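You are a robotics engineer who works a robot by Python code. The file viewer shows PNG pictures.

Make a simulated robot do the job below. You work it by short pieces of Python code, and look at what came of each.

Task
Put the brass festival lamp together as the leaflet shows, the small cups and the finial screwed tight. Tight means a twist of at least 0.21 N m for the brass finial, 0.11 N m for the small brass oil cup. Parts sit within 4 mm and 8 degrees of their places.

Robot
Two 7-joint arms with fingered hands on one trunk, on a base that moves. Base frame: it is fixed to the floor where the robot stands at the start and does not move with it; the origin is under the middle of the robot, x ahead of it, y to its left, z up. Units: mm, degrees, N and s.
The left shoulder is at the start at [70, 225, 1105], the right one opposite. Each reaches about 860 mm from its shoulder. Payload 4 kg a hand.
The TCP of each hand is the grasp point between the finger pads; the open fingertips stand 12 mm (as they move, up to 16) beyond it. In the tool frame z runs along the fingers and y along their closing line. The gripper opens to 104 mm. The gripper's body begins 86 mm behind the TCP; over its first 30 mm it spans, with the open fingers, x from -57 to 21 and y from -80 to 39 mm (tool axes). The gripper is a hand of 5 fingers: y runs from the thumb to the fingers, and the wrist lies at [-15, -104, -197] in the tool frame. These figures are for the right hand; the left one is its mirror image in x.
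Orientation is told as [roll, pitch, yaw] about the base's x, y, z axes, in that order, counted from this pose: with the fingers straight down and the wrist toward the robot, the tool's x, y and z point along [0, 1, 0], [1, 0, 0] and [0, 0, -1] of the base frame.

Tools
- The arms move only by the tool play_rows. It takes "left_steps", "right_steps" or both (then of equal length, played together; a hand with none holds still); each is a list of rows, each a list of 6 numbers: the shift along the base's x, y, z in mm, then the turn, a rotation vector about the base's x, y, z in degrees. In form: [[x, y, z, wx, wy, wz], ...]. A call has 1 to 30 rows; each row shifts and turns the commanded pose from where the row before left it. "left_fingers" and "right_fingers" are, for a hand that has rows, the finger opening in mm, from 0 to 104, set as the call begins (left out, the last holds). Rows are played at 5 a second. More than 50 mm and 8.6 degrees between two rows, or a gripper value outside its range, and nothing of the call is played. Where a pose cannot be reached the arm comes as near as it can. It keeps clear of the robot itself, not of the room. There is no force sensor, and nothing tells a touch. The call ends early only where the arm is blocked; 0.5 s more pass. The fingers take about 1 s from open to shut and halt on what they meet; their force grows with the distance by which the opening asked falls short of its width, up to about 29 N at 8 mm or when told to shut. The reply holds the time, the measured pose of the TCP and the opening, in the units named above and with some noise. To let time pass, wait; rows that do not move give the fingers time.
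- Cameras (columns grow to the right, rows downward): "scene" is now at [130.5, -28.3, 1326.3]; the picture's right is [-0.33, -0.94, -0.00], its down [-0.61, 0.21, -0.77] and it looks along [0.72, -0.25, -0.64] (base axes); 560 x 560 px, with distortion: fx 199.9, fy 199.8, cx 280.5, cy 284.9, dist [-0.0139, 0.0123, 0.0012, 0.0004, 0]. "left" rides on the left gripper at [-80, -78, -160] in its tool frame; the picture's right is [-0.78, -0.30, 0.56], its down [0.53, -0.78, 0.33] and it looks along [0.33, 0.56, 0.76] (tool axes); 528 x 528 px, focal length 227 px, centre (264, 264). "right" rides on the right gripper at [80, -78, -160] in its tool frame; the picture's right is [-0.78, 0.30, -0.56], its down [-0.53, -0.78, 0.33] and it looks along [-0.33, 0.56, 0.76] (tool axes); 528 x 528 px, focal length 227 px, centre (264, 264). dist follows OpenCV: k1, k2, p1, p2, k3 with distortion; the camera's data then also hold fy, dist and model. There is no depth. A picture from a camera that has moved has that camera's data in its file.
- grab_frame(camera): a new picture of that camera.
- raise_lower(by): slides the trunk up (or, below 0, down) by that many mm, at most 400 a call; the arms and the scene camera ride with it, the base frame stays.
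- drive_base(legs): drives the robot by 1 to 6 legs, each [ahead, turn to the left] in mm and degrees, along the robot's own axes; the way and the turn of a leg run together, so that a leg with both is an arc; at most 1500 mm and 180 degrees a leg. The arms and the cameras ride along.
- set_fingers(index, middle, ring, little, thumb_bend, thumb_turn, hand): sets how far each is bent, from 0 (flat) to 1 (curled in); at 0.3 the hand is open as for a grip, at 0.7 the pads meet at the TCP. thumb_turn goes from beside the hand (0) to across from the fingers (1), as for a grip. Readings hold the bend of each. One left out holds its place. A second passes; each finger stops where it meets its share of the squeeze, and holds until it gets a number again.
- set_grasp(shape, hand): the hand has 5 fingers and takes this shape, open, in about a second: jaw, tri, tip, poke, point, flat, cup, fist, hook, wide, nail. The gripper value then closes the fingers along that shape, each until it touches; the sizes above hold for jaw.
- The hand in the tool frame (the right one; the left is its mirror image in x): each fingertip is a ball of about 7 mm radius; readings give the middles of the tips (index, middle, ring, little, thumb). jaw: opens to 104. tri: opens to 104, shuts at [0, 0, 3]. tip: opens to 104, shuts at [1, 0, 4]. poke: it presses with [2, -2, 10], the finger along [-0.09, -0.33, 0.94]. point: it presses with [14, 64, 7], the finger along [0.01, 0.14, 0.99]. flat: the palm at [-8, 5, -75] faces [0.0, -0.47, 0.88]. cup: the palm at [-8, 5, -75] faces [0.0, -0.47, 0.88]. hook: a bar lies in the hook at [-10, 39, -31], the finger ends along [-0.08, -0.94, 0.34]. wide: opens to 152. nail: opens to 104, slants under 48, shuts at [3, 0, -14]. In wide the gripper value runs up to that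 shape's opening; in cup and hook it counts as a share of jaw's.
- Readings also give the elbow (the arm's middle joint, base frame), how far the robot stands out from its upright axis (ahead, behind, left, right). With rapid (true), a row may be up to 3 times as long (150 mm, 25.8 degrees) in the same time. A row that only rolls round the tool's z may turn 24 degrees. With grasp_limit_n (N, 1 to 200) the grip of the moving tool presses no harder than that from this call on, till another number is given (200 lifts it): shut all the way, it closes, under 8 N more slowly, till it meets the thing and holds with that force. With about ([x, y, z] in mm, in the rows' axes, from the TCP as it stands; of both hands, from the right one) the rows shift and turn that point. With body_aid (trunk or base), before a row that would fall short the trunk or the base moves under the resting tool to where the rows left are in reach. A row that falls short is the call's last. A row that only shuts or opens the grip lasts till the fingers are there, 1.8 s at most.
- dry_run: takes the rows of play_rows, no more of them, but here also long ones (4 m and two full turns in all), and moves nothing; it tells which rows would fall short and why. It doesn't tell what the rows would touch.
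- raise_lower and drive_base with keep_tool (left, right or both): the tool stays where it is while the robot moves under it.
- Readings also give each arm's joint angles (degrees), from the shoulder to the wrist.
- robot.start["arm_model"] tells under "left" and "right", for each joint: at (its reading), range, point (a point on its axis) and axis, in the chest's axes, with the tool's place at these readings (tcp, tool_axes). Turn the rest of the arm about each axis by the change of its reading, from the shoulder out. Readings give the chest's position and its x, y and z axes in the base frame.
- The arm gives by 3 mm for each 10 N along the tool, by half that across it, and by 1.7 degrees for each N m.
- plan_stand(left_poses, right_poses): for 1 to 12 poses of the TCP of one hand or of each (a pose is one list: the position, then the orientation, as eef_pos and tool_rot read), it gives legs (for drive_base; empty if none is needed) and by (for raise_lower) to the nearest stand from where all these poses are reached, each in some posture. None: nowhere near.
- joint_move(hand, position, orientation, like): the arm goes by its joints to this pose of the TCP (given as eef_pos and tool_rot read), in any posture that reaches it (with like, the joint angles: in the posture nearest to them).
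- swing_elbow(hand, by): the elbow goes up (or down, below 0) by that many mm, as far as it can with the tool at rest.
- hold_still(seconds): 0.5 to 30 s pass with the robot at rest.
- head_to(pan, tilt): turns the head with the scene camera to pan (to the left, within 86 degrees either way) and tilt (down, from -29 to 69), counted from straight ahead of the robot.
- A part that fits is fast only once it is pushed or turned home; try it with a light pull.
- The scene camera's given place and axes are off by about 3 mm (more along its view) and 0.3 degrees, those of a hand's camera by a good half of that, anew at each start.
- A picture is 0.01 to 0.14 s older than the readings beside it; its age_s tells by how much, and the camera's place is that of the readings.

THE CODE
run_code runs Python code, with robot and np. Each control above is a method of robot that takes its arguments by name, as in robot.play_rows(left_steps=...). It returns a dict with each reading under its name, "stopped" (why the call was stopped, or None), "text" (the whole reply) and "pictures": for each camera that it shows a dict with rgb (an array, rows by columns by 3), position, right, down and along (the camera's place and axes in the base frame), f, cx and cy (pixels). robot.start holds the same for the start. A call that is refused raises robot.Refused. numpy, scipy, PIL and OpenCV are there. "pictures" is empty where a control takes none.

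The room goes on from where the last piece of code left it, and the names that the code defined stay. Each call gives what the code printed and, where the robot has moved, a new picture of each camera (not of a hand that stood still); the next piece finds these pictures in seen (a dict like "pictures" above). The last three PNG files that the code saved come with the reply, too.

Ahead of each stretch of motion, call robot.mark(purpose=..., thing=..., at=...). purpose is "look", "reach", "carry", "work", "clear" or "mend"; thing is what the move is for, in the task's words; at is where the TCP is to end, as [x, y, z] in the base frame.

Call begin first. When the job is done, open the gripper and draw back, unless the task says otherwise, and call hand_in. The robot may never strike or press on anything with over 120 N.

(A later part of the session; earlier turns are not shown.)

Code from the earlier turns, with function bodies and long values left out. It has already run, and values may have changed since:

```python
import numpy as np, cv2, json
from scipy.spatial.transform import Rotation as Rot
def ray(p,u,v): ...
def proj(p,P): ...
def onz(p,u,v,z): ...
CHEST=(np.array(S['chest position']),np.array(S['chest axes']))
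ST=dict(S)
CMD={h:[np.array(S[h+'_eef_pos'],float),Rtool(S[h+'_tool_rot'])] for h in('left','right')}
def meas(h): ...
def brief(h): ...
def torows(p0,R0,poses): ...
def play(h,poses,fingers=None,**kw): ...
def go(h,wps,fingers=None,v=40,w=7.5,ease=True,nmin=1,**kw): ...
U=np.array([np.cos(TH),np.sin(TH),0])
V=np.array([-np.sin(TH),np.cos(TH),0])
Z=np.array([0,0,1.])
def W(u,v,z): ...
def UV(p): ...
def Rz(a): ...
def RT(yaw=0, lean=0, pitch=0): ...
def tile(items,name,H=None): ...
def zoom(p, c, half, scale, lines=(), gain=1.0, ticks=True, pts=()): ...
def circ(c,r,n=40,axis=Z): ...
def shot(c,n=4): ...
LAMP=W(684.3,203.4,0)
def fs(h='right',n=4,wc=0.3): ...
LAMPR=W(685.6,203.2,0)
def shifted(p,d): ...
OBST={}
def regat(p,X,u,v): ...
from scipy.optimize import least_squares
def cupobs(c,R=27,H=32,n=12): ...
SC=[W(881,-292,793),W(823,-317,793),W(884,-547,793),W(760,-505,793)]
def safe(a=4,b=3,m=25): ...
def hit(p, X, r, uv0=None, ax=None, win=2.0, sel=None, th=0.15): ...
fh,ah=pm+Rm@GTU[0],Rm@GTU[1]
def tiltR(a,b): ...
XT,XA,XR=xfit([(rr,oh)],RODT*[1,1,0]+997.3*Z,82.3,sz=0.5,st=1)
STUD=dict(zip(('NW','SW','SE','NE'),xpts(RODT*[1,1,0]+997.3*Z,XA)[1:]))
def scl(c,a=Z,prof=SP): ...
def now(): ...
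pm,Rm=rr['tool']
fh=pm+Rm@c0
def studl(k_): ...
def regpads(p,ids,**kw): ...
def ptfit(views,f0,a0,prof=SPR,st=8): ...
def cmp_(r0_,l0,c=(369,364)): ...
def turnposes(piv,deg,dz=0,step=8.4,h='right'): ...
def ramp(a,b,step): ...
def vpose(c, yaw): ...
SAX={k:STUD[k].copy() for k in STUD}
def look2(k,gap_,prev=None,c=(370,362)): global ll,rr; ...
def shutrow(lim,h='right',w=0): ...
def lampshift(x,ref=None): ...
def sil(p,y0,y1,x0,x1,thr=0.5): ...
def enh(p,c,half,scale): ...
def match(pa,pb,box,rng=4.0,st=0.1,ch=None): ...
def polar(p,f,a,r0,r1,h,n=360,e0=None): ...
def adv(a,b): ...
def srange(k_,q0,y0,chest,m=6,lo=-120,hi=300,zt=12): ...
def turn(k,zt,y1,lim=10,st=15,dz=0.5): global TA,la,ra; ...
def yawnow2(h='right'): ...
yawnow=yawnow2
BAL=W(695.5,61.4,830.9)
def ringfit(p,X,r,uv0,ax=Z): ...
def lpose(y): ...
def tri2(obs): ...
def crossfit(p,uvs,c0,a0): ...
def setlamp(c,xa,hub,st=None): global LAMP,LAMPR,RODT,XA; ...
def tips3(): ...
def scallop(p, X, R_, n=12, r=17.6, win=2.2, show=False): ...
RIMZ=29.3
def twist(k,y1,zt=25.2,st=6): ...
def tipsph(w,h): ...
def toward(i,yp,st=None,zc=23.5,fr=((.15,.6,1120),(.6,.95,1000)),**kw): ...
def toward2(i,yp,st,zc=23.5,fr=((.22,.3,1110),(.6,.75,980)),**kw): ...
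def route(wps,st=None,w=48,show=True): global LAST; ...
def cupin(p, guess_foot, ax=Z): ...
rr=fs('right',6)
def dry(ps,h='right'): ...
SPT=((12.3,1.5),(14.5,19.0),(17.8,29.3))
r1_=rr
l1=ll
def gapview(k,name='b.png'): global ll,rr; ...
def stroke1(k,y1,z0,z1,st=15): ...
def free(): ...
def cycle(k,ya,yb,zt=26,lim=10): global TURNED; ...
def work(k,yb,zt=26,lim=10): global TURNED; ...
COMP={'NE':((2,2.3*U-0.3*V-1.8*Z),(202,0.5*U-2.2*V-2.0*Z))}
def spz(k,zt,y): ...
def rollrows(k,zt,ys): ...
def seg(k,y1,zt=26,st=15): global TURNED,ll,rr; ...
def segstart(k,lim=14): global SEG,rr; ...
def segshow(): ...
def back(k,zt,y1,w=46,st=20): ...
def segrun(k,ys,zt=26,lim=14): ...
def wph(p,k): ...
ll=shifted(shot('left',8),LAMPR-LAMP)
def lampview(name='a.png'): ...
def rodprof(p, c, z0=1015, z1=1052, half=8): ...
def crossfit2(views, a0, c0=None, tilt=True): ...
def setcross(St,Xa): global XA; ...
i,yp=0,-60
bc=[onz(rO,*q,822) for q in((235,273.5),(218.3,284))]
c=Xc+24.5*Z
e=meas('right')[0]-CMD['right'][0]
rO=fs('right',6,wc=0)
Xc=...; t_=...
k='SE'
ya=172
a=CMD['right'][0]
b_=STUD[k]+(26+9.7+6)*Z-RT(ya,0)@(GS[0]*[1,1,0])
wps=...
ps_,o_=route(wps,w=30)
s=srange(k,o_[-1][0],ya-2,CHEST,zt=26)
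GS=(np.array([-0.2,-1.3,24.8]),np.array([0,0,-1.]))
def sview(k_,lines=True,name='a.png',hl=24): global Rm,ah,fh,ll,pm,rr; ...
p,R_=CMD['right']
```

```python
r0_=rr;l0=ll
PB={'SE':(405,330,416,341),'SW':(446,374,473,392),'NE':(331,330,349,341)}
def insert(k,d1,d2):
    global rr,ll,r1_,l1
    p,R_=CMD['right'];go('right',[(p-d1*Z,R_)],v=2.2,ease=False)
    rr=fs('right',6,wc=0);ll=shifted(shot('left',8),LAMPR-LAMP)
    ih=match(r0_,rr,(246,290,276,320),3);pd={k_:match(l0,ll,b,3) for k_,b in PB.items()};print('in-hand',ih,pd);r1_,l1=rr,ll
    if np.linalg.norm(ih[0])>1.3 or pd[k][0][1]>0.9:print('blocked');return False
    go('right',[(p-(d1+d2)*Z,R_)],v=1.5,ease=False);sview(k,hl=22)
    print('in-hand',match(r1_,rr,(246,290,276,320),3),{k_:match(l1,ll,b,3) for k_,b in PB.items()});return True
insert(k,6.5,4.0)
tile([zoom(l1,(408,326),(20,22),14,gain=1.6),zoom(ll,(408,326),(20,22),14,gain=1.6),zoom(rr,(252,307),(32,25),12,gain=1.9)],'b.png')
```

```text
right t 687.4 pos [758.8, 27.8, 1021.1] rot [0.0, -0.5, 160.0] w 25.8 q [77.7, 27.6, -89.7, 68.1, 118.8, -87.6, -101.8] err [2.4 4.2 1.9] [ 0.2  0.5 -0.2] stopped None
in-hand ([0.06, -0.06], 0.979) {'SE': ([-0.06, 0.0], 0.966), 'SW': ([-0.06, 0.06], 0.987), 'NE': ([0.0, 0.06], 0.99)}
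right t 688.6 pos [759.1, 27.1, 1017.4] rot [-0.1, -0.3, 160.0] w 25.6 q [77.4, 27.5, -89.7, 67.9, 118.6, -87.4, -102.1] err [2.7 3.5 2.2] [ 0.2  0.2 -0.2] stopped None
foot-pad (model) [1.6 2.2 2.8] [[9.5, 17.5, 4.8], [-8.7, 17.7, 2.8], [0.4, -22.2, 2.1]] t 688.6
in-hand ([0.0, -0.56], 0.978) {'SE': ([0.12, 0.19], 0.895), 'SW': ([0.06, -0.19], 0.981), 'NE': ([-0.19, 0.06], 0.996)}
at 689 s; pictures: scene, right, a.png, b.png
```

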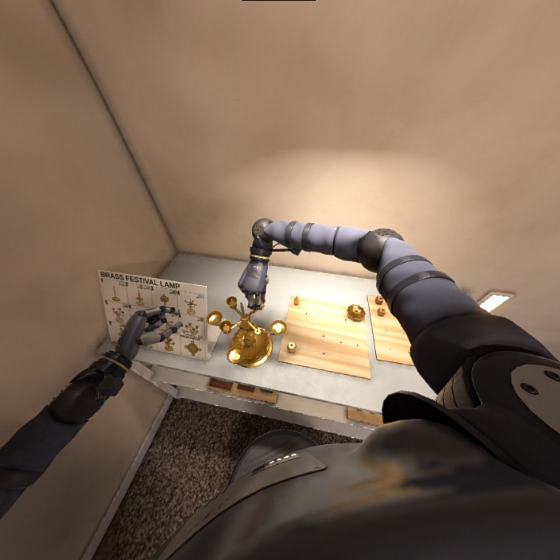

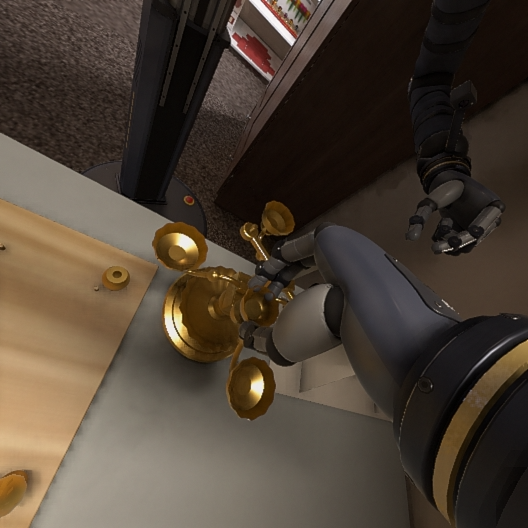

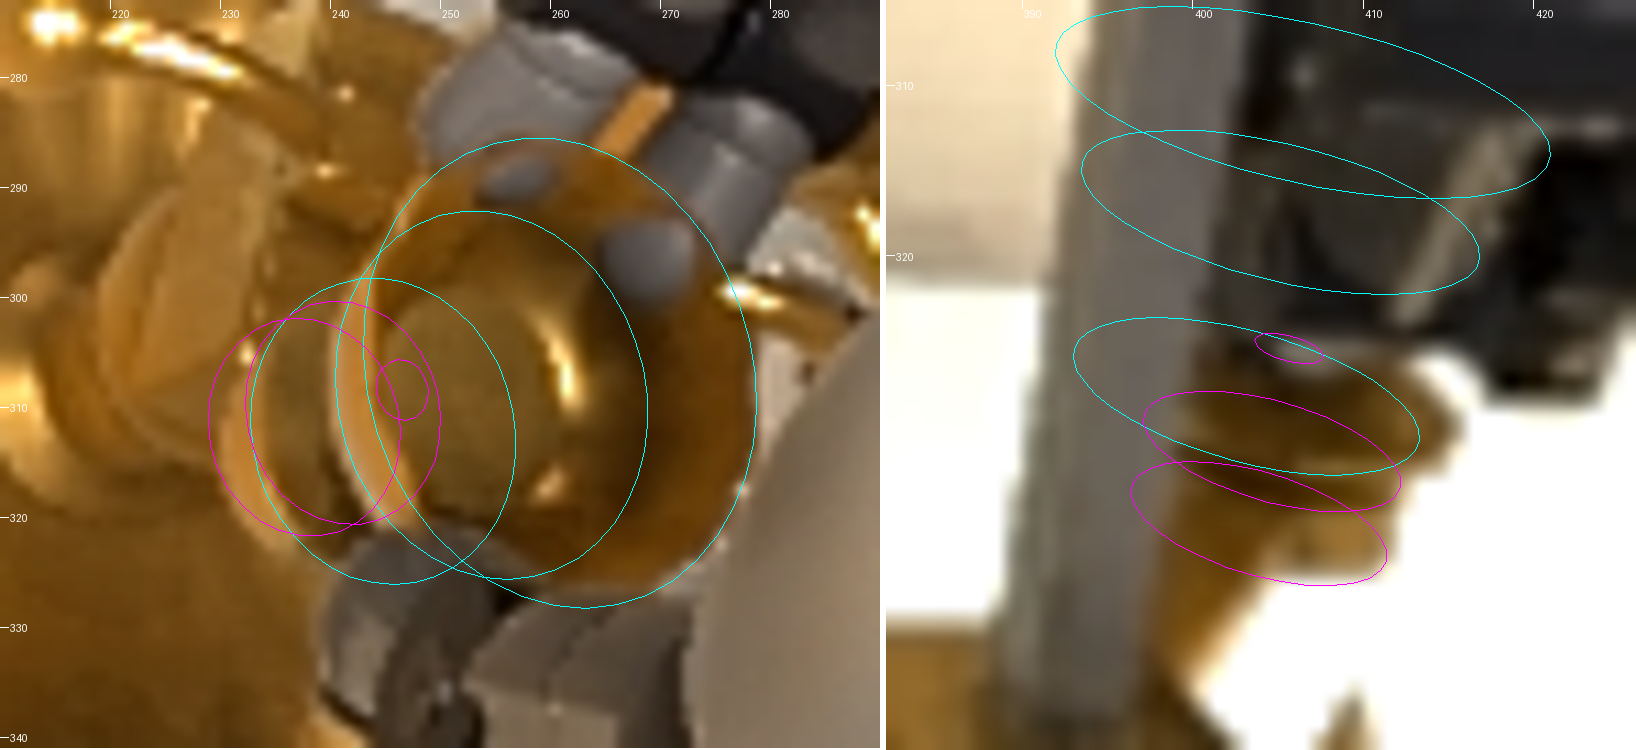

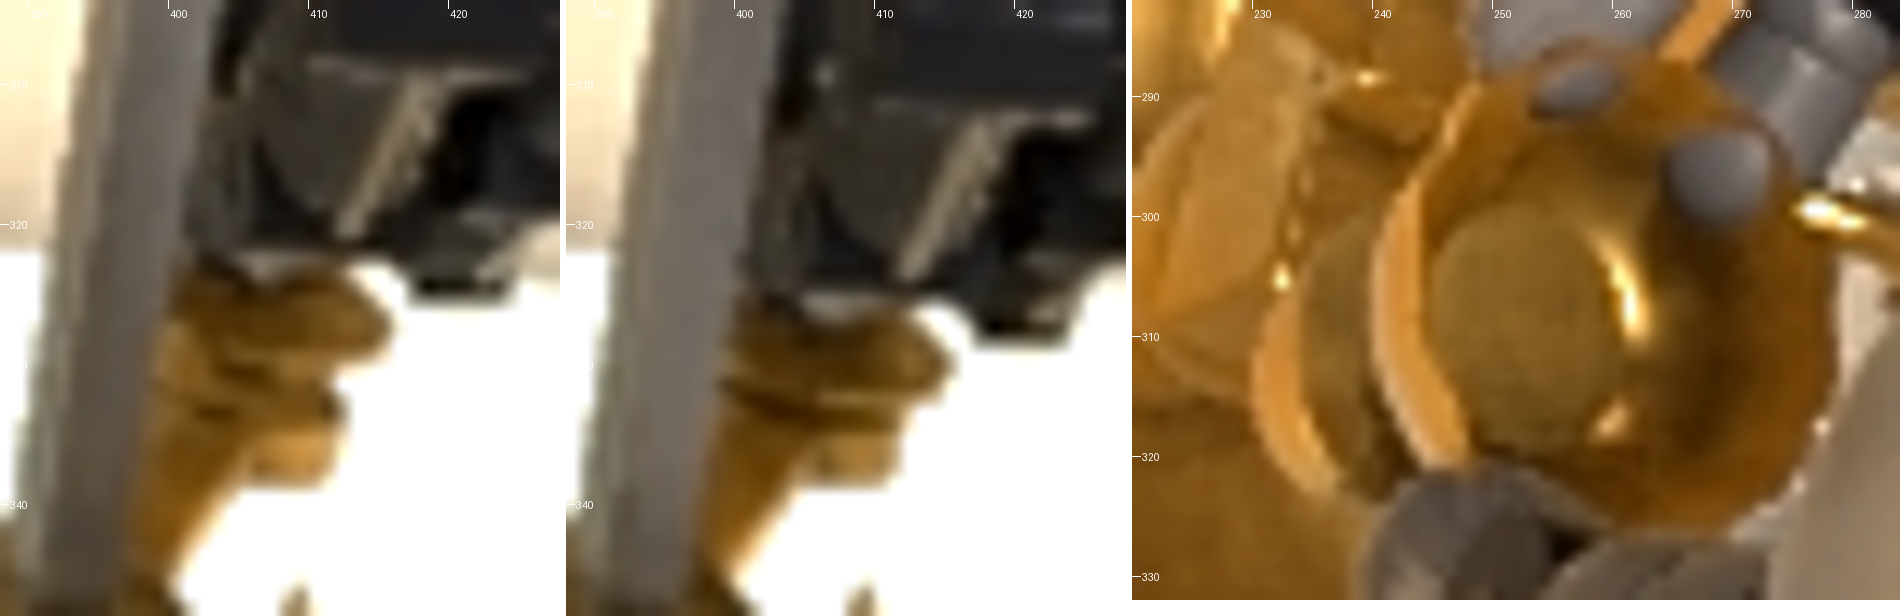

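```python
k='SE';p,R_=CMD['right'];off=GS[0]*[1,1,0]
COMP[k]=((-5,1.5*U-0.3*V-1.6*Z),(172,0.6*U-2.4*V-2.0*Z))
ax0=(p+R_@off-COMP[k][1][1]);zt=ax0[2]-990.3;ax0[2]=990.3;print(UV(ax0-STUD[k]),zt)
XN=92.5;ax1=LAMPR+Rz(XN-XA)@((ax0-LAMPR)*[1,1,0])+990.3*Z;print(UV(ax1))
ys=ramp(172,-6,13);ps=[]
SAX[k]=ax0;pp,RR_=spz(k,zt-1.4,172);ps.append((pp-RR_@off,RR_))
for y in ys:
    t=np.clip((130-y)/125,0,1);SAX[k]=ax0*(1-t)+ax1*t;pp,RR_=spz(k,zt-1.4,y);ps.append((pp-RR_@off,RR_))
print(np.round(np.linalg.norm(np.array(torows(p,R_,ps))[:,:3],axis=1),2))
r2_=rr;l2=ll
if dry(ps):
    robot.mark(purpose='work',thing='small brass oil cup',at=ps[-1][0].round().tolist())
    play('right',ps);brief('right');TURNED=178
    gapview(k);HIST=[(rr,ll)]
    print('cupL',match(l0,ll,(283,345,326,392)))
    tile([zoom(l2,(410,326),(20,22),11,gain=1.6),zoom(ll,(410,326),(20,22),11,gain=1.6),zoom(r2_,(255,307),(28,26),9,gain=1.9),zoom(rr,(255,307),(28,26),9,gain=1.9)],'b.png')
```

```text
[-0.3  0.5  0.3] 26.852804700138222
[731.6 174.8 990.3]
[1.4 0.2 0.5 0.5 0.3 0.3 0.3 0.3 0.4 0.5 0.5 0.6 0.7 0.7 0.5 0.1]
every row is in reach
right t 692.3 pos [757.0, 24.1, 1015.3] rot [-0.3, -0.5, -18.0] w 24.6 q [70.2, 28.4, -88.6, 108.2, 37.5, -105.5, 114.7] err [2.4 3.4 1.1] [-0.4 -0.4 -0.2] stopped None
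  t 692.3 tips [[9.4, 16.9, 2.9], [-8.1, 16.0, 3.1], [-0.5, -20.4, 2.7]] w 24.6 in-hand phase (np.float64(4.6), np.float64(0.23)) tcp [ 4.4  3.6 25. ]
cupL ([0.06, 0.0], 0.965)
at 692 s; pictures: scene, right, b.png
```

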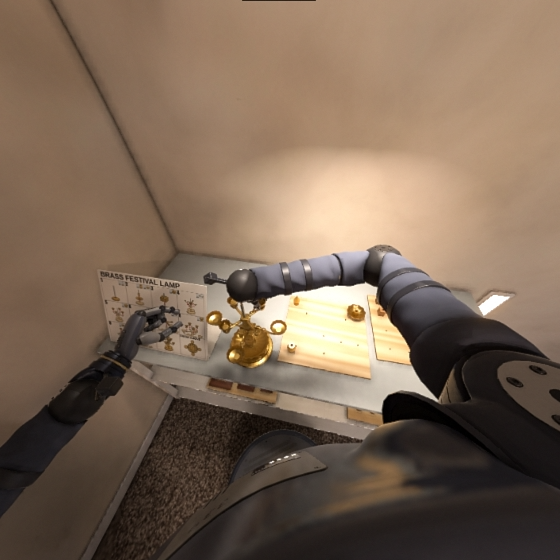

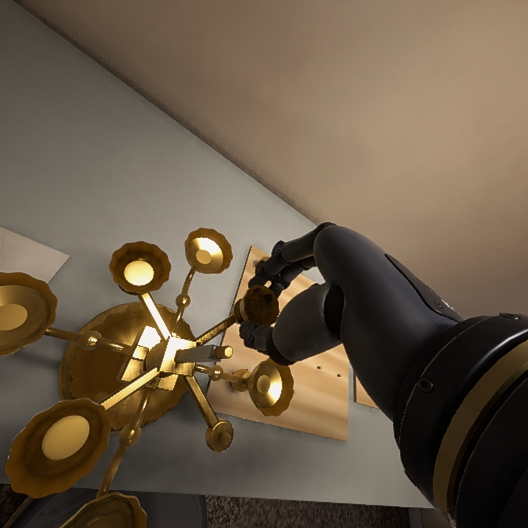

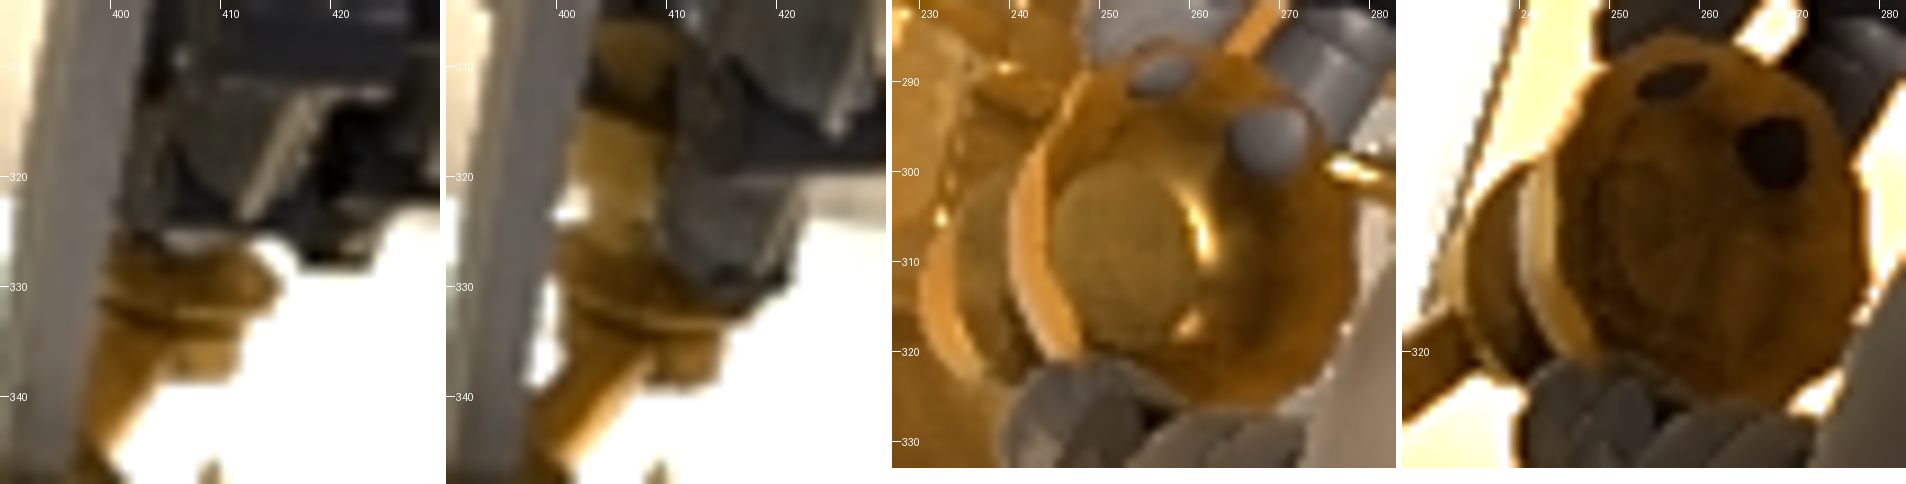

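```python
OBST['onSE']=cupobs(STUD['SE'],18,29,10)
lc=regat(ll,BAL,*hit(ll,BAL,11,win=2.5));rc=fs('right',6,wc=0.3)
St,Xa,y_=crossfit2([(rc,{'NE':(140,266),'SW':(219,435),'NW':(58,445)}),(lc,{'NE':None,'NW':None,'SW':None})],95.5)
print({k_:UV(v) for k_,v in St.items()},'tcp',UV(rc['tool'][0]))
ln=[(circ(s,9.3,20),1) for s in St.values()]+[circ(St[k_]+RIMZ*(tiltR(*y_[3:5])@Z),17.8,30) for k_ in('NW','NE','SE')]
tile([zoom(rc,(160,360),(135,130),3.5,gain=1.4,lines=ln),zoom(lc,(400,345),(75,65),6.5,gain=1.3,lines=ln)],'a.png')
```

```text
res [ 0.3 -2.7  0.9  0.  -0.2  0.2 -0.3  0.9  0.1  0.  -0.1  1. ] shift [-0.4 -0.8] ang 96.0 tilt [1.1 0.3] dz -0.4
{'NW': array([632.2, 260.8, 990.6]), 'SW': array([642.1, 167.2, 990.9]), 'SE': array([735.6, 177.1, 989.1]), 'NE': array([725.7, 270.6, 988.8])} tcp [ 736.1  176.7 1015. ]
at 692 s; pictures: a.png
```

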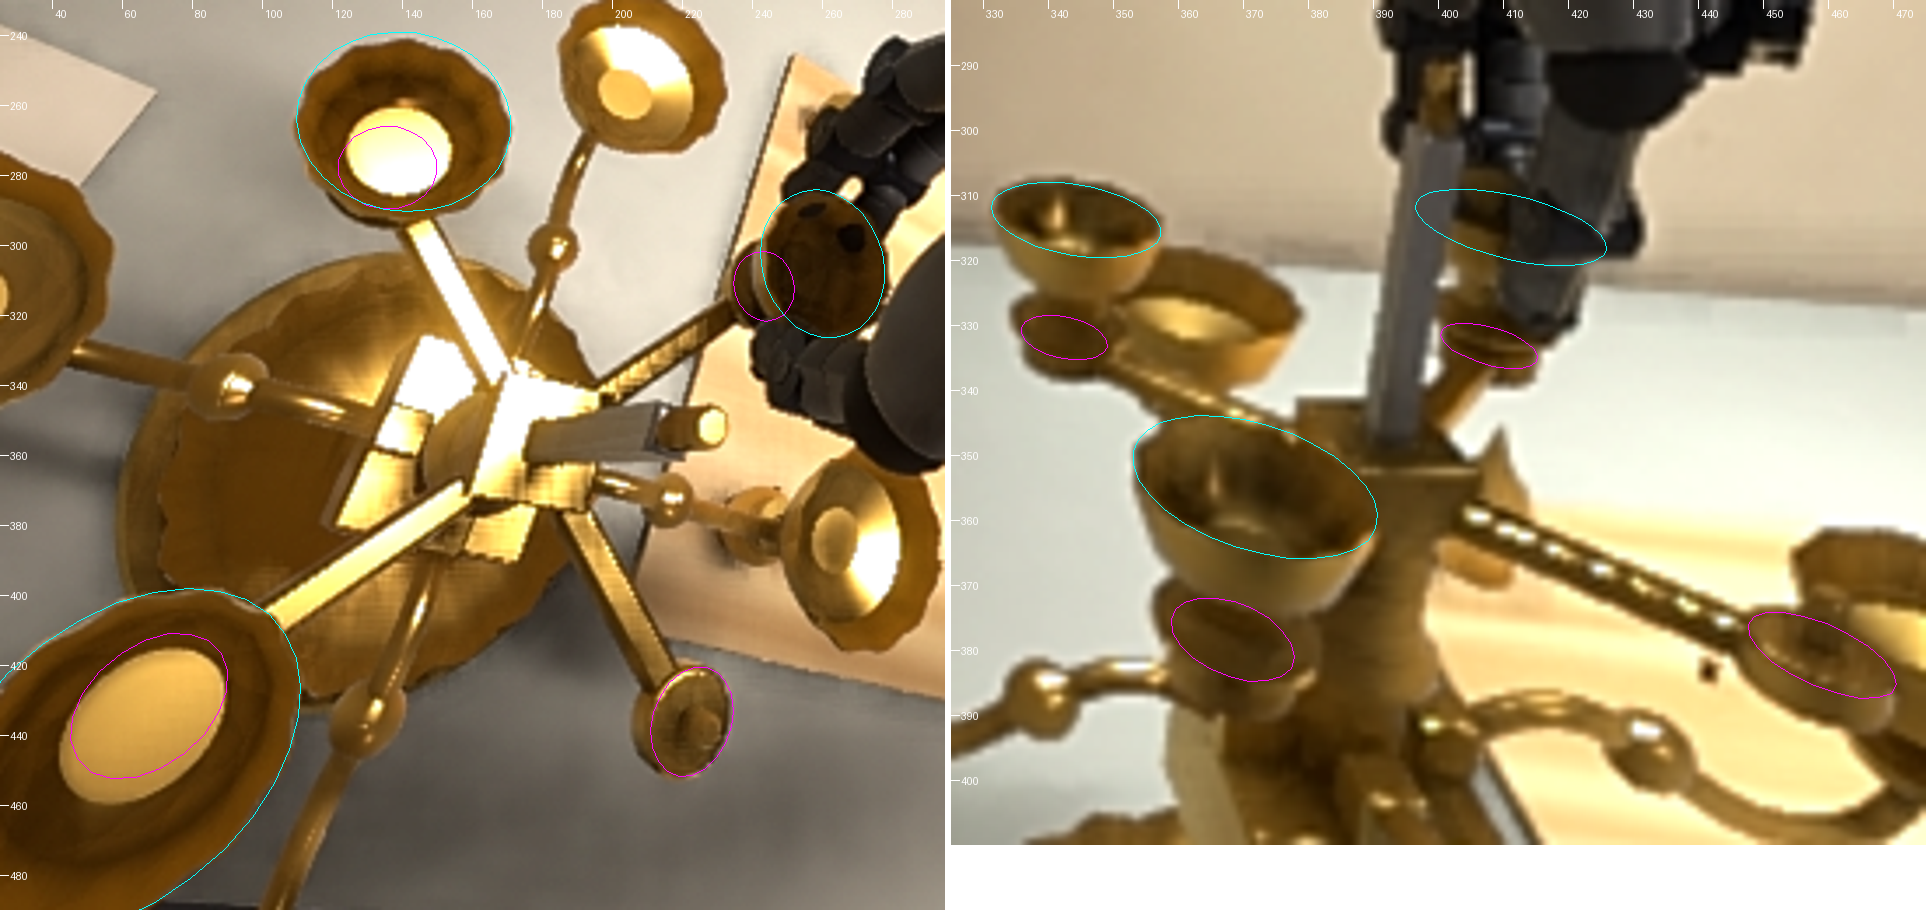

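```python
import re,ast
def truecmd(h='right'):
    t=robot.dry_run(**{h+'_steps':[[0]*6]})['text'];F_=np.array(ast.literal_eval(t[t.index('[['):t.index(']]')+2]));T_=np.array(ST[h+'_fingertips'])
    d=F_-(CMD[h][0]+T_@CMD[h][1].T);return d
d=truecmd();print(d.round(1),d.mean(0))
```

```text
[[2.4 1.6 1.7]
 [1.6 1.9 1.9]
 [1.5 3.5 1.9]
 [1.7 2.8 0.8]
 [1.9 3.6 0.5]] [1.8 2.7 1.4]
at 692 s; pictures: scene
```

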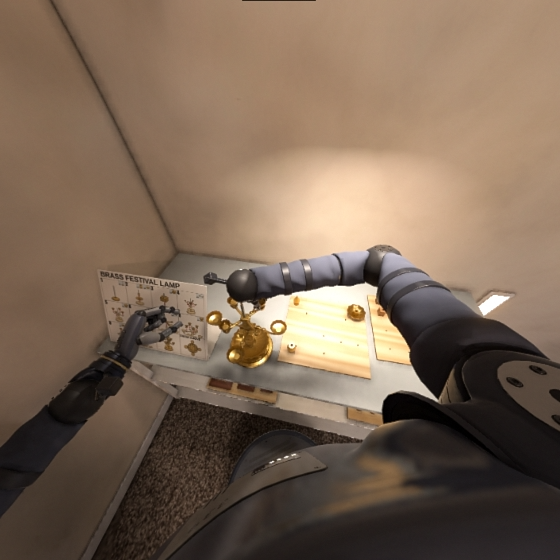

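```python
CMD['right'][0]=CMD['right'][0]+np.array([1.6,2.5,1.6]);COMP.clear()
setcross(St,Xa);SAX['SE']=W(733.6,175.6,990.3)
def centred(k,gap):
    p=fs('right',4,wc=0.4);Xc,t_=cupin(p,SAX[k]+gap*Z);print('  cup in tool',t_.round(1));return np.hypot(t_[0],t_[1])<4
def cycle(k,ya,yb,zt=26,lim=10,gap=1.5):
    global TURNED
    if not back(k,zt,ya) or not centred(k,gap):return False
    robot.mark(purpose='work',thing='small brass oil cup',at=(SAX[k]+zt*Z).round().tolist())
    shutrow(lim);print('  shut',tips3().tolist(),ST['right_width'])
    if not stroke1(k,yb,zt,zt-0.5):return False
    TURNED+=ya-yb;gapview(k);HIST.append((rr,ll));print('  turned',TURNED,'cupL',match(l0,ll,(283,345,326,392)));return free()
for g_ in (2.0,1.6):
    if not cycle(k,188,-8,26.5,gap=g_):print('halt');break
tile([zoom(x[1],(410,326),(18,22),11,gain=1.6) for x in HIST[-4:]],'a.png');tile([zoom(x[0],(255,307),(26,26),9,gain=1.9) for x in HIST[-4:]],'b.png')
```

```text
every row is in reach
  back off [0.5 1.1 1. ] [79.9, 23.5, -93.9, 64.4, 119.1, -94.7, -115.7]
  cup in tool [-1.7  0.5 -4.1]
  shut [[9.1, 17.8, 4.5], [-9.4, 20.2, 2.8], [0.1, -20.2, 2.5]] 25.7
every row is in reach
  t 700.6 tips [[9.1, 17.8, 4.5], [-9.1, 18.7, 3.0], [0.9, -21.0, 3.4]] w 24.1 in-hand phase (np.float64(26.3), np.float64(0.36)) tcp [ 0.1  2.9 26.7]
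  turned 374 cupL ([0.25, 0.0], 0.963)
every row is in reach
  back off [-0.5  0.2  0.6] [80.6, 23.3, -95.2, 64.4, 119.8, -94.2, -116.0]
  cup in tool [-0.2  0.7 -3.9]
  shut [[8.1, 18.4, 4.1], [-9.1, 20.6, 2.7], [0.4, -20.1, 1.8]] 28.2
every row is in reach
  t 709.6 tips [[8.3, 16.6, 3.8], [-9.1, 19.2, 2.9], [-0.1, -22.6, 2.7]] w 26.7 in-hand phase (np.float64(7.4), np.float64(0.26)) tcp [ 0.8  1.3 26.2]
  turned 570 cupL ([0.5, -0.19], 0.962)
at 710 s; pictures: scene, a.png, b.png
```

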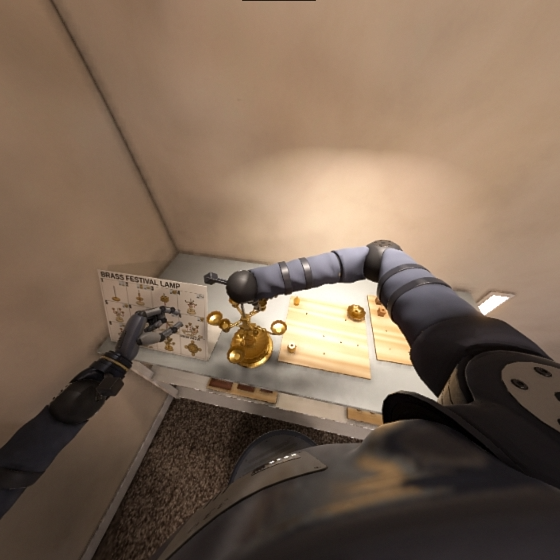

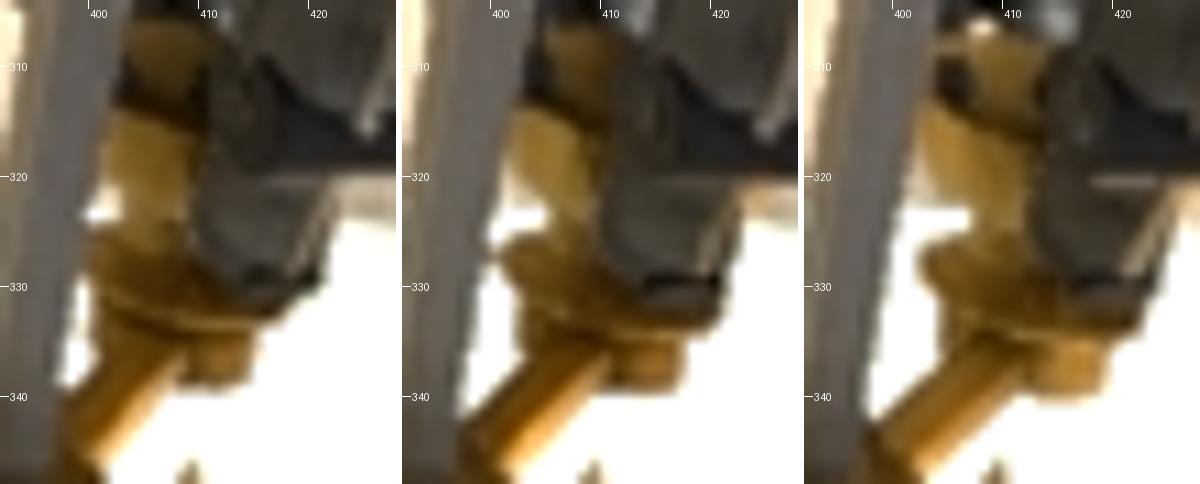

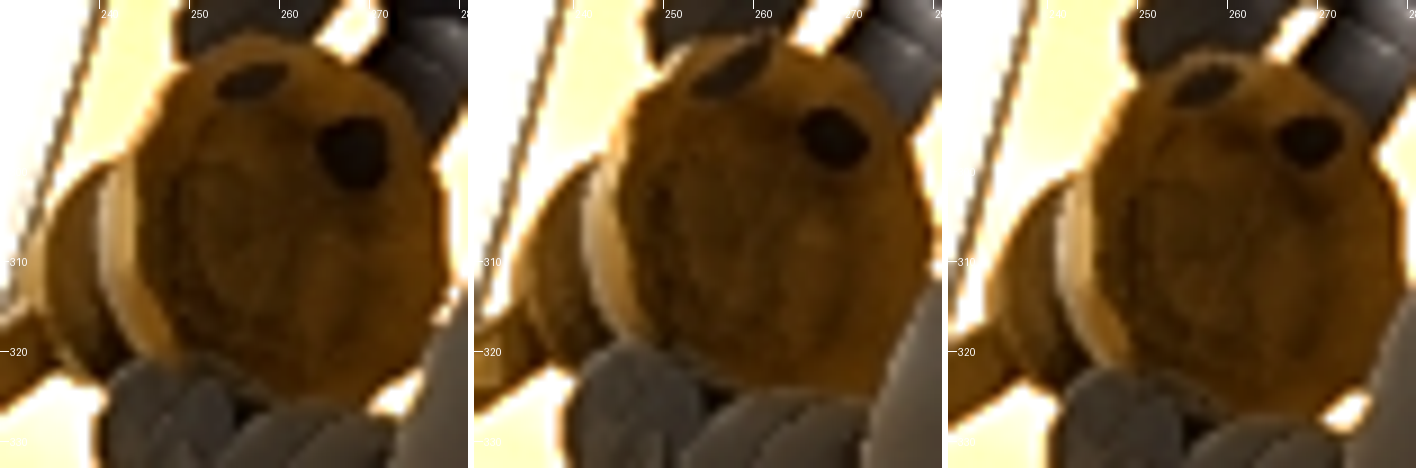

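```python
print(cycle(k,188,-8,26,gap=1.2))
def silv(p,x0,x1,y0,y1):
    q=dict(p);q['rgb']=np.transpose(p['rgb'],(1,0,2))[:,::-1];n=p['rgb'].shape[0];return n-sil(q,x0,x1,n-y1,n-y0)
for r_,l_ in HIST:
    a=l_['rgb'].astype(float);pb=silv(l_,406,424,325,346);print(pb)
for r_,l_ in HIST[1:]:print('foot',match(HIST[1][1],l_,(399,323,409,333),4),'pad',match(HIST[1][1],l_,(408,336,421,343),4))
tile([zoom(x[1],(412,330),(16,16),14,gain=1.6) for x in HIST[-4:]],'a.png')
```

```text
every row is in reach
  back off [ 0.7 -0.5  2.1] [81.2, 23.3, -96.4, 64.5, 120.8, -93.6, -116.0]
  cup in tool [ 1.1  1.5 -3.6]
  shut [[9.6, 20.2, 4.5], [-7.4, 21.3, 4.2], [-0.4, -21.2, 3.0]] 26.6
every row is in reach
  t 718.5 tips [[8.9, 19.5, 4.0], [-7.6, 20.2, 3.6], [-0.2, -21.9, 3.0]] w 26.6 in-hand phase (np.float64(0.3), np.float64(0.2)) tcp [ 0.6  0.9 27.3]
  turned 766 cupL ([0.12, -0.19], 0.963)
True
[339.9 339.2 339.5 339.4 339.4 339.6 339.4 339.  338.5 334.6 333.7 333.3 332.2 331.3 330.9 330.1 327.7 335.3]
[342.3 341.5 340.5 339.8 339.8 339.8 339.8 339.9 339.9 339.8 339.6 338.1 334.7 334.6 333.8 332.2 328.1 335.1]
[343.5 343.  342.4 341.2 340.5 339.9 339.9 340.3 340.3 340.4 340.3 340.  339.8 337.9 335.5 334.9 334.5 331.7]
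[342.3 341.4 340.5 339.6 339.7 339.7 339.8 339.7 339.7 339.7 339.5 337.3 335.1 334.9 334.2 332.  331.7 331. ]
foot ([0.0, 0.0], 1.0) pad ([0.0, 0.0], 1.0)
foot ([1.19, 0.25], 0.927) pad ([1.75, 0.5], 0.982)
foot ([-0.31, 0.5], 0.985) pad ([-0.06, -0.06], 0.998)
at 718 s; pictures: scene, a.png
```

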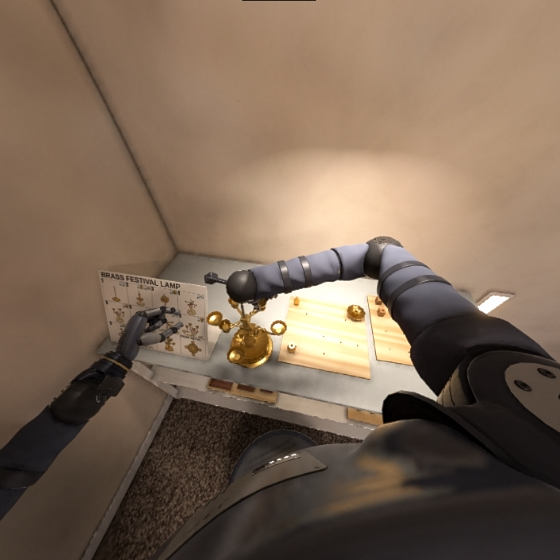

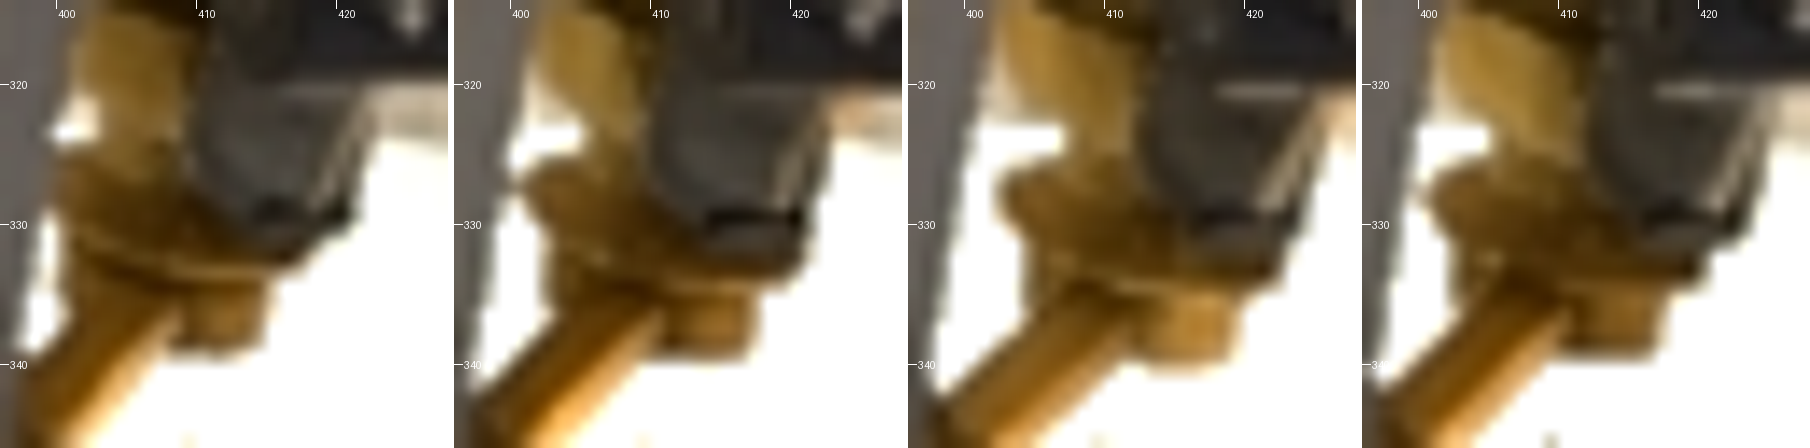

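```python
ok=back(k,25.6,188) and centred(k,0.7)
if ok:
    hitit=segrun(k,(50,21,-8),25.6,12)
    if not hitit and back(k,25.4,160) and centred(k,0.3):
        hitit=segrun(k,(128,98,80,64,49,34,19,4),25.4,14)
print(hitit,TURNED)
```

```text
every row is in reach
  back off [ 1.  -1.4  1.4] [80.4, 23.4, -95.6, 64.4, 119.9, -93.8, -116.1]
  cup in tool [-0.4  0.2 -3.4]
  shut [[8.3, 19.1, 4.6], [-9.5, 20.8, 4.7], [0.1, -21.9, 2.8]] 27.9 phase 11.5 0.27
  yaw 50 turned 904 tips [[9.3, 18.8, 4.3], [-8.2, 20.5, 3.9], [0.7, -20.9, 3.4]] w 25.6 phase 10.8 0.11 off [-1.1  1.8 27.6]
  yaw 21 turned 933 tips [[8.7, 18.3, 3.5], [-8.1, 19.2, 3.6], [0.9, -21.7, 1.9]] w 25.5 phase 13.0 0.08 off [-0.8  1.6 27.5]
  yaw -8 turned 962 tips [[9.1, 17.3, 3.1], [-8.5, 18.2, 4.0], [-1.7, -21.8, 3.5]] w 26.3 phase 17.2 0.11 off [ 1.   2.4 26.6]
every row is in reach
  back off [-0.5  0.   1.9] [78.7, 32.8, -92.7, 74.8, 121.1, -77.9, -92.2]
  cup in tool [ 1.2  1.2 -3.1]
  shut [[9.6, 20.5, 4.5], [-9.0, 21.5, 3.5], [0.5, -21.0, 3.6]] 27.2 phase 3.0 0.22
  yaw 128 turned 994 tips [[9.1, 20.0, 4.2], [-9.2, 19.5, 3.5], [-0.1, -19.5, 2.4]] w 26.4 phase 1.5 0.15 off [-0.  -1.  25.2]
  yaw 98 turned 1024 tips [[9.1, 20.0, 4.2], [-9.2, 19.5, 3.5], [-0.1, -19.5, 2.4]] w 26.4 phase 1.6 0.24 off [ 1.7  1.9 26.2]
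  yaw 80 turned 1042 tips [[9.1, 20.0, 4.2], [-9.2, 19.5, 3.5], [-0.1, -19.5, 2.4]] w 26.4 phase 1.8 0.27 off [-0.5  0.2 26.5]
  yaw 64 turned 1058 tips [[9.1, 20.0, 4.2], [-9.2, 19.5, 3.5], [-0.1, -19.5, 2.4]] w 26.4 phase 3.3 0.3 off [-0.7 -0.  26.8]
  yaw 49 turned 1073 tips [[9.1, 20.0, 4.2], [-9.2, 19.5, 3.5], [-0.1, -19.5, 2.4]] w 26.3 phase 1.4 0.2 off [-0.7  0.5 27.2]
  yaw 34 turned 1088 tips [[9.9, 18.6, 3.8], [-9.2, 19.5, 3.5], [-2.8, -19.8, 3.3]] w 25.9 phase 7.7 0.21 off [ 0.2  2.1 26.4]
resists -2.8 6.300000000000001
True 1088.0
at 738 s; pictures: scene, right, b.png
```

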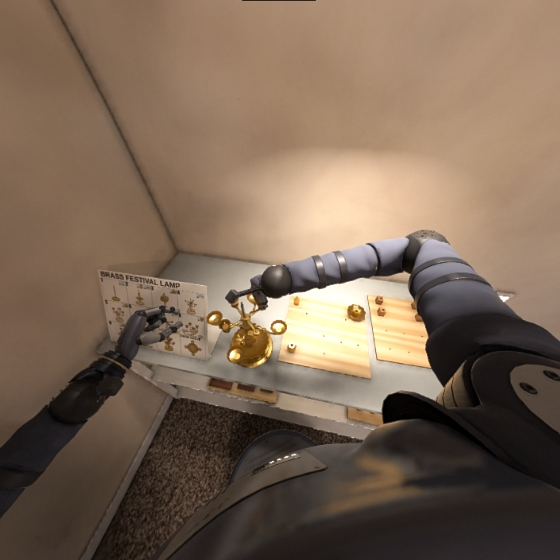

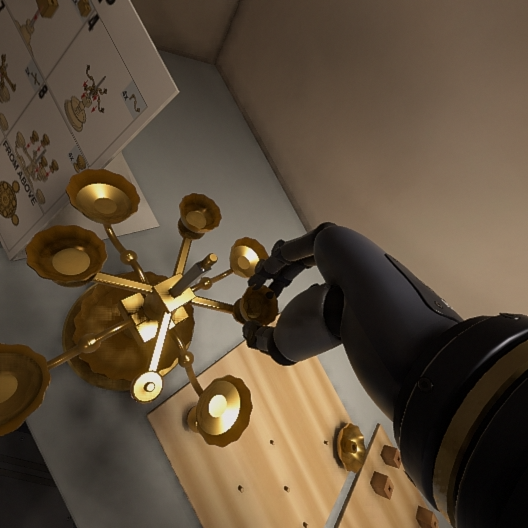

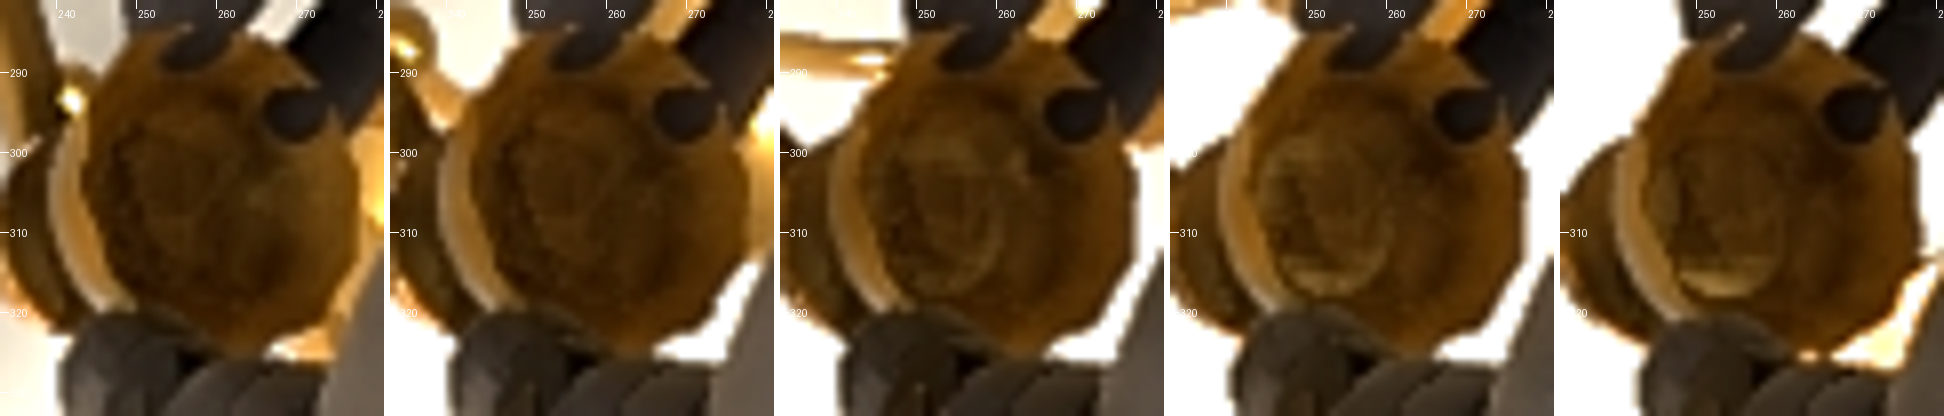

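```python
w0=wph(rr,k);seg(k,23,25.4,st=6);print('world phase',w0,wph(rr,k));segshow()
```

```text
yaw 23 turned 1099 tips [[9.9, 18.6, 3.8], [-9.3, 18.9, 3.6], [-1.8, -20.4, 2.9]] w 25.1 phase 11.4 0.26 off [-1.3  0.1 27.3]
world phase (29.8, 0.2) (22.1, 0.27)
at 739 s; pictures: scene, right, b.png
```

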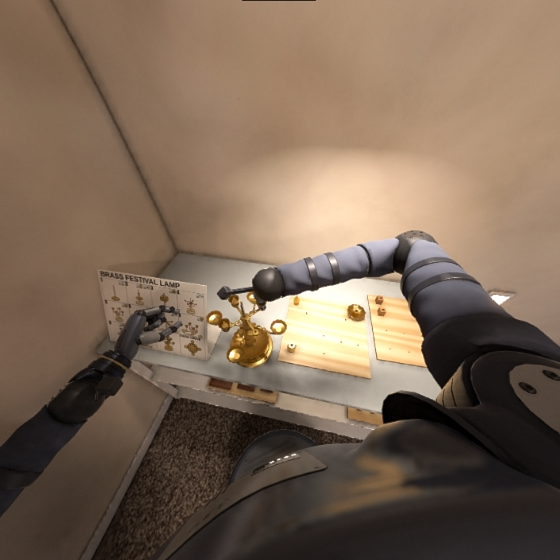

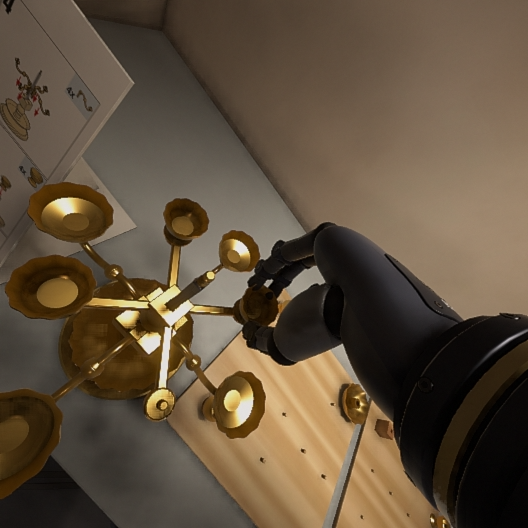

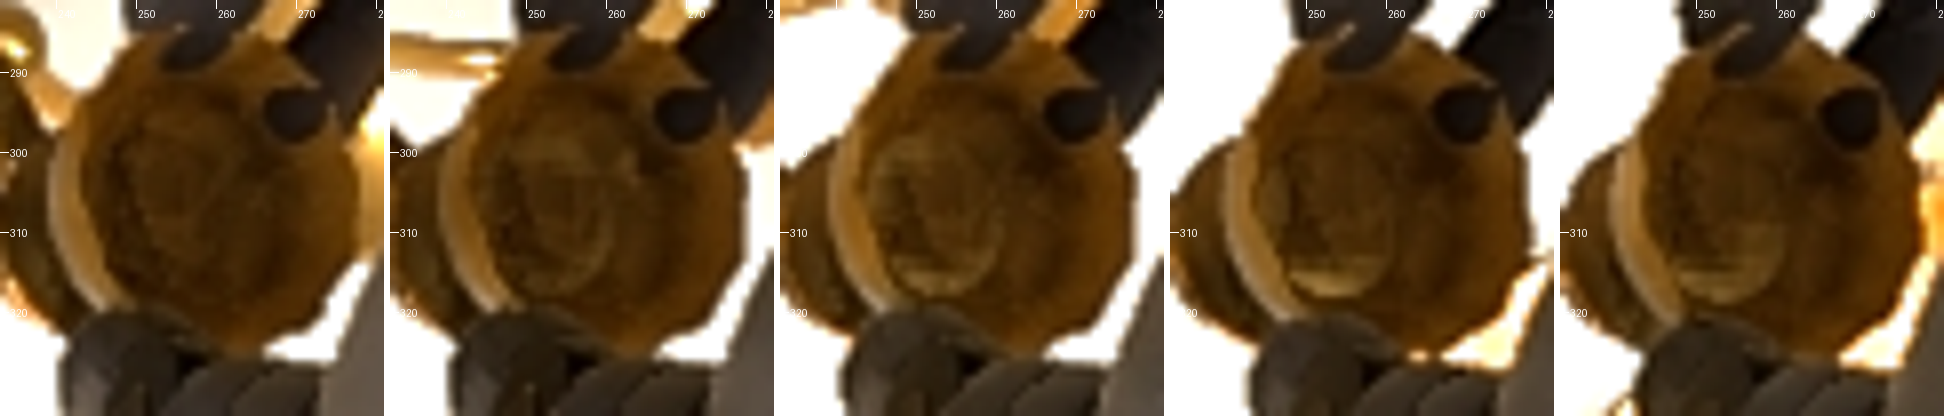

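```python
def tighten(k,zt,nmax=3,d=10):
    for i in range(nmax):
        w0=wph(rr,k);x=seg(k,yawnow()-d,zt,st=5);w1=wph(rr,k);f_=(w0[0]-w1[0]+10)%30-10
        p=rr;Xc,t_=cupin(p,SAX[k]);print('    cup followed by',round(f_,1),w0,w1,'cup in tool',t_.round(1))
        if f_<3 or x<-5 or abs(t_[0])>3.5 or ST['right_width']<20:break
    segshow()
tighten(k,25.4,2)
```

```text
yaw 13 turned 1109 tips [[9.1, 19.2, 3.1], [-9.0, 17.9, 2.9], [-1.0, -21.6, 3.3]] w 25.6 phase 14.5 0.36 off [ 0.1 -0.1 26.1]
    cup followed by 6.6 (22.1, 0.27) (15.5, 0.35) cup in tool [ 1.6  1.1 -3.2]
  yaw 3 turned 1119 tips [[9.1, 19.2, 3.1], [-9.4, 16.0, 3.0], [-1.0, -21.6, 3.3]] w 24.8 phase 20.7 0.18 off [-0.3  1.2 26.5]
    cup followed by 3.3 (15.5, 0.35) (12.2, 0.18) cup in tool [ 0.7  1.1 -3.3]
at 741 s; pictures: scene, right, b.png
```

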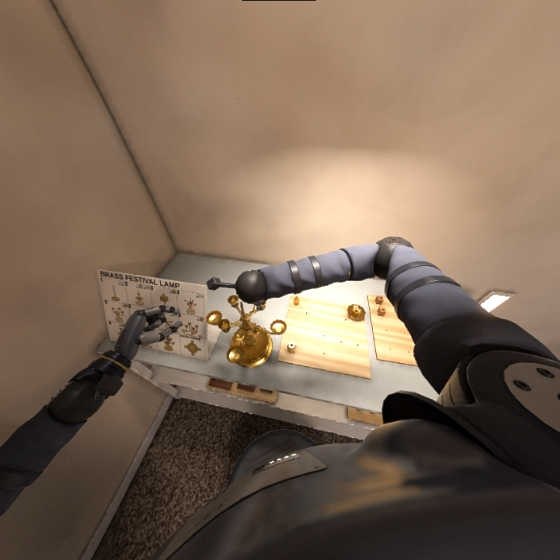

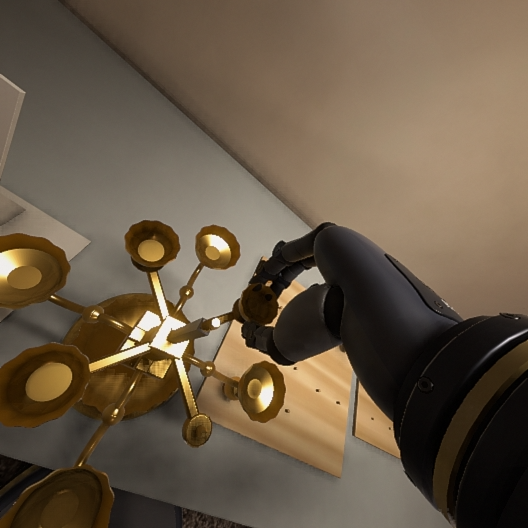

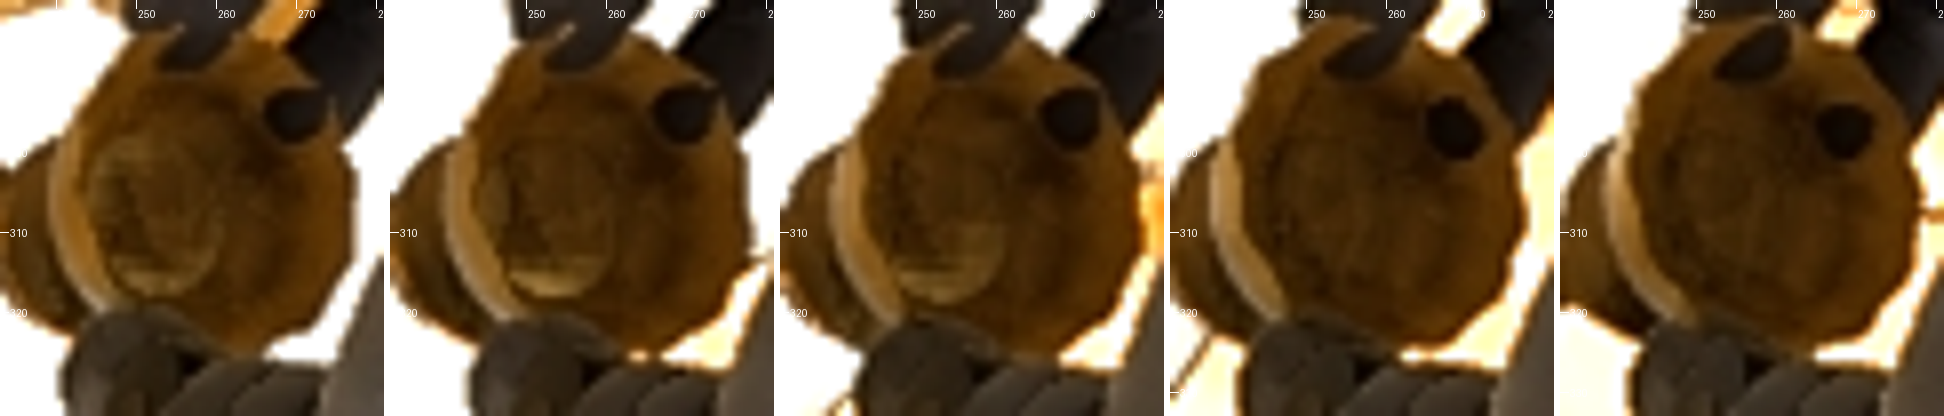

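```python
def camrot(pa,pb,boxes):
    # rotation (about base z) and shift of the right camera between two pictures, from patches of the still scene
    A=pa['rgb'].astype(np.float32).mean(2);B=pb['rgb'].astype(np.float32).mean(2)
    m=np.zeros(A.shape,np.uint8)
    for x0,y0,x1,y1 in boxes:m[y0:y1,x0:x1]=255
    pts=cv2.goodFeaturesToTrack(A.astype(np.uint8),150,0.02,7,mask=m)
    q,st,_=cv2.calcOpticalFlowPyrLK(A.round().astype(np.uint8),B.round().astype(np.uint8),pts,None,winSize=(17,17),maxLevel=2,criteria=(3,50,0.001))
    pts=pts[st[:,0]==1,0]+.5;q=q[st[:,0]==1,0]+.5
    X=[]
    for u,v in pts:
        o,d=ray(pa,u,v);t=(785-o[2])/d[2] if d[2]<-0.1 else 2000;P=o+t*d
        if UV(P)[0]<540:P=o+(0-o[2])/min(d[2],-0.3)*d
        X.append(P)
    X=np.array(X)
    def rs(y):
        Rr=Rot.from_rotvec(np.radians(y[:3])).as_matrix();p=dict(pa);p['position']=pa['position']+y[3:]
        for k_ in('right','down','along'):p[k_]=Rr@pa[k_]
        return np.r_[(proj(p,X)-q).ravel(),y[3:]*0.05]
    o=least_squares(rs,np.zeros(6),loss='cauchy',f_scale=0.1);return o.x[:3].round(3).tolist(),o.x[3:].round(2).tolist(),len(X),round(float(np.median(np.abs(o.fun))),3)
rL=shot('right',8);y_load=ST['right_tool_rot']
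robot.mark(purpose='reach',thing='small brass oil cup',at=CMD['right'][0].round().tolist())
play('right',[tuple(CMD['right'])],44);brief('right');print(y_load,tips3().tolist())
rF=shot('right',8)
print(camrot(rL,rF,[(0,0,400,215),(215,345,380,500),(0,480,380,528)]))
print('world phase',wph(rr,k),wph(fs('right',6),k))
```

```text
right t 742.2 pos [755.4, 21.9, 1017.8] rot [0.1, -0.3, -8.9] w 43.8 q [73.9, 31.8, -93.1, 112.0, 38.1, -98.2, 110.4] err [1.4 0.  2.1] [ 0.1 -0.3 -0.1] stopped None
[0.1, -0.3, -8.8] [[7.7, 28.8, 4.9], [-8.1, 28.8, 3.8], [-0.4, -30.2, 2.9]]
([0.295, 0.195, -0.208], [4.18, -0.66, 3.9], 50, 0.195)
world phase (12.2, 0.18) (15.0, 0.37)
at 742 s; pictures: scene, right
```

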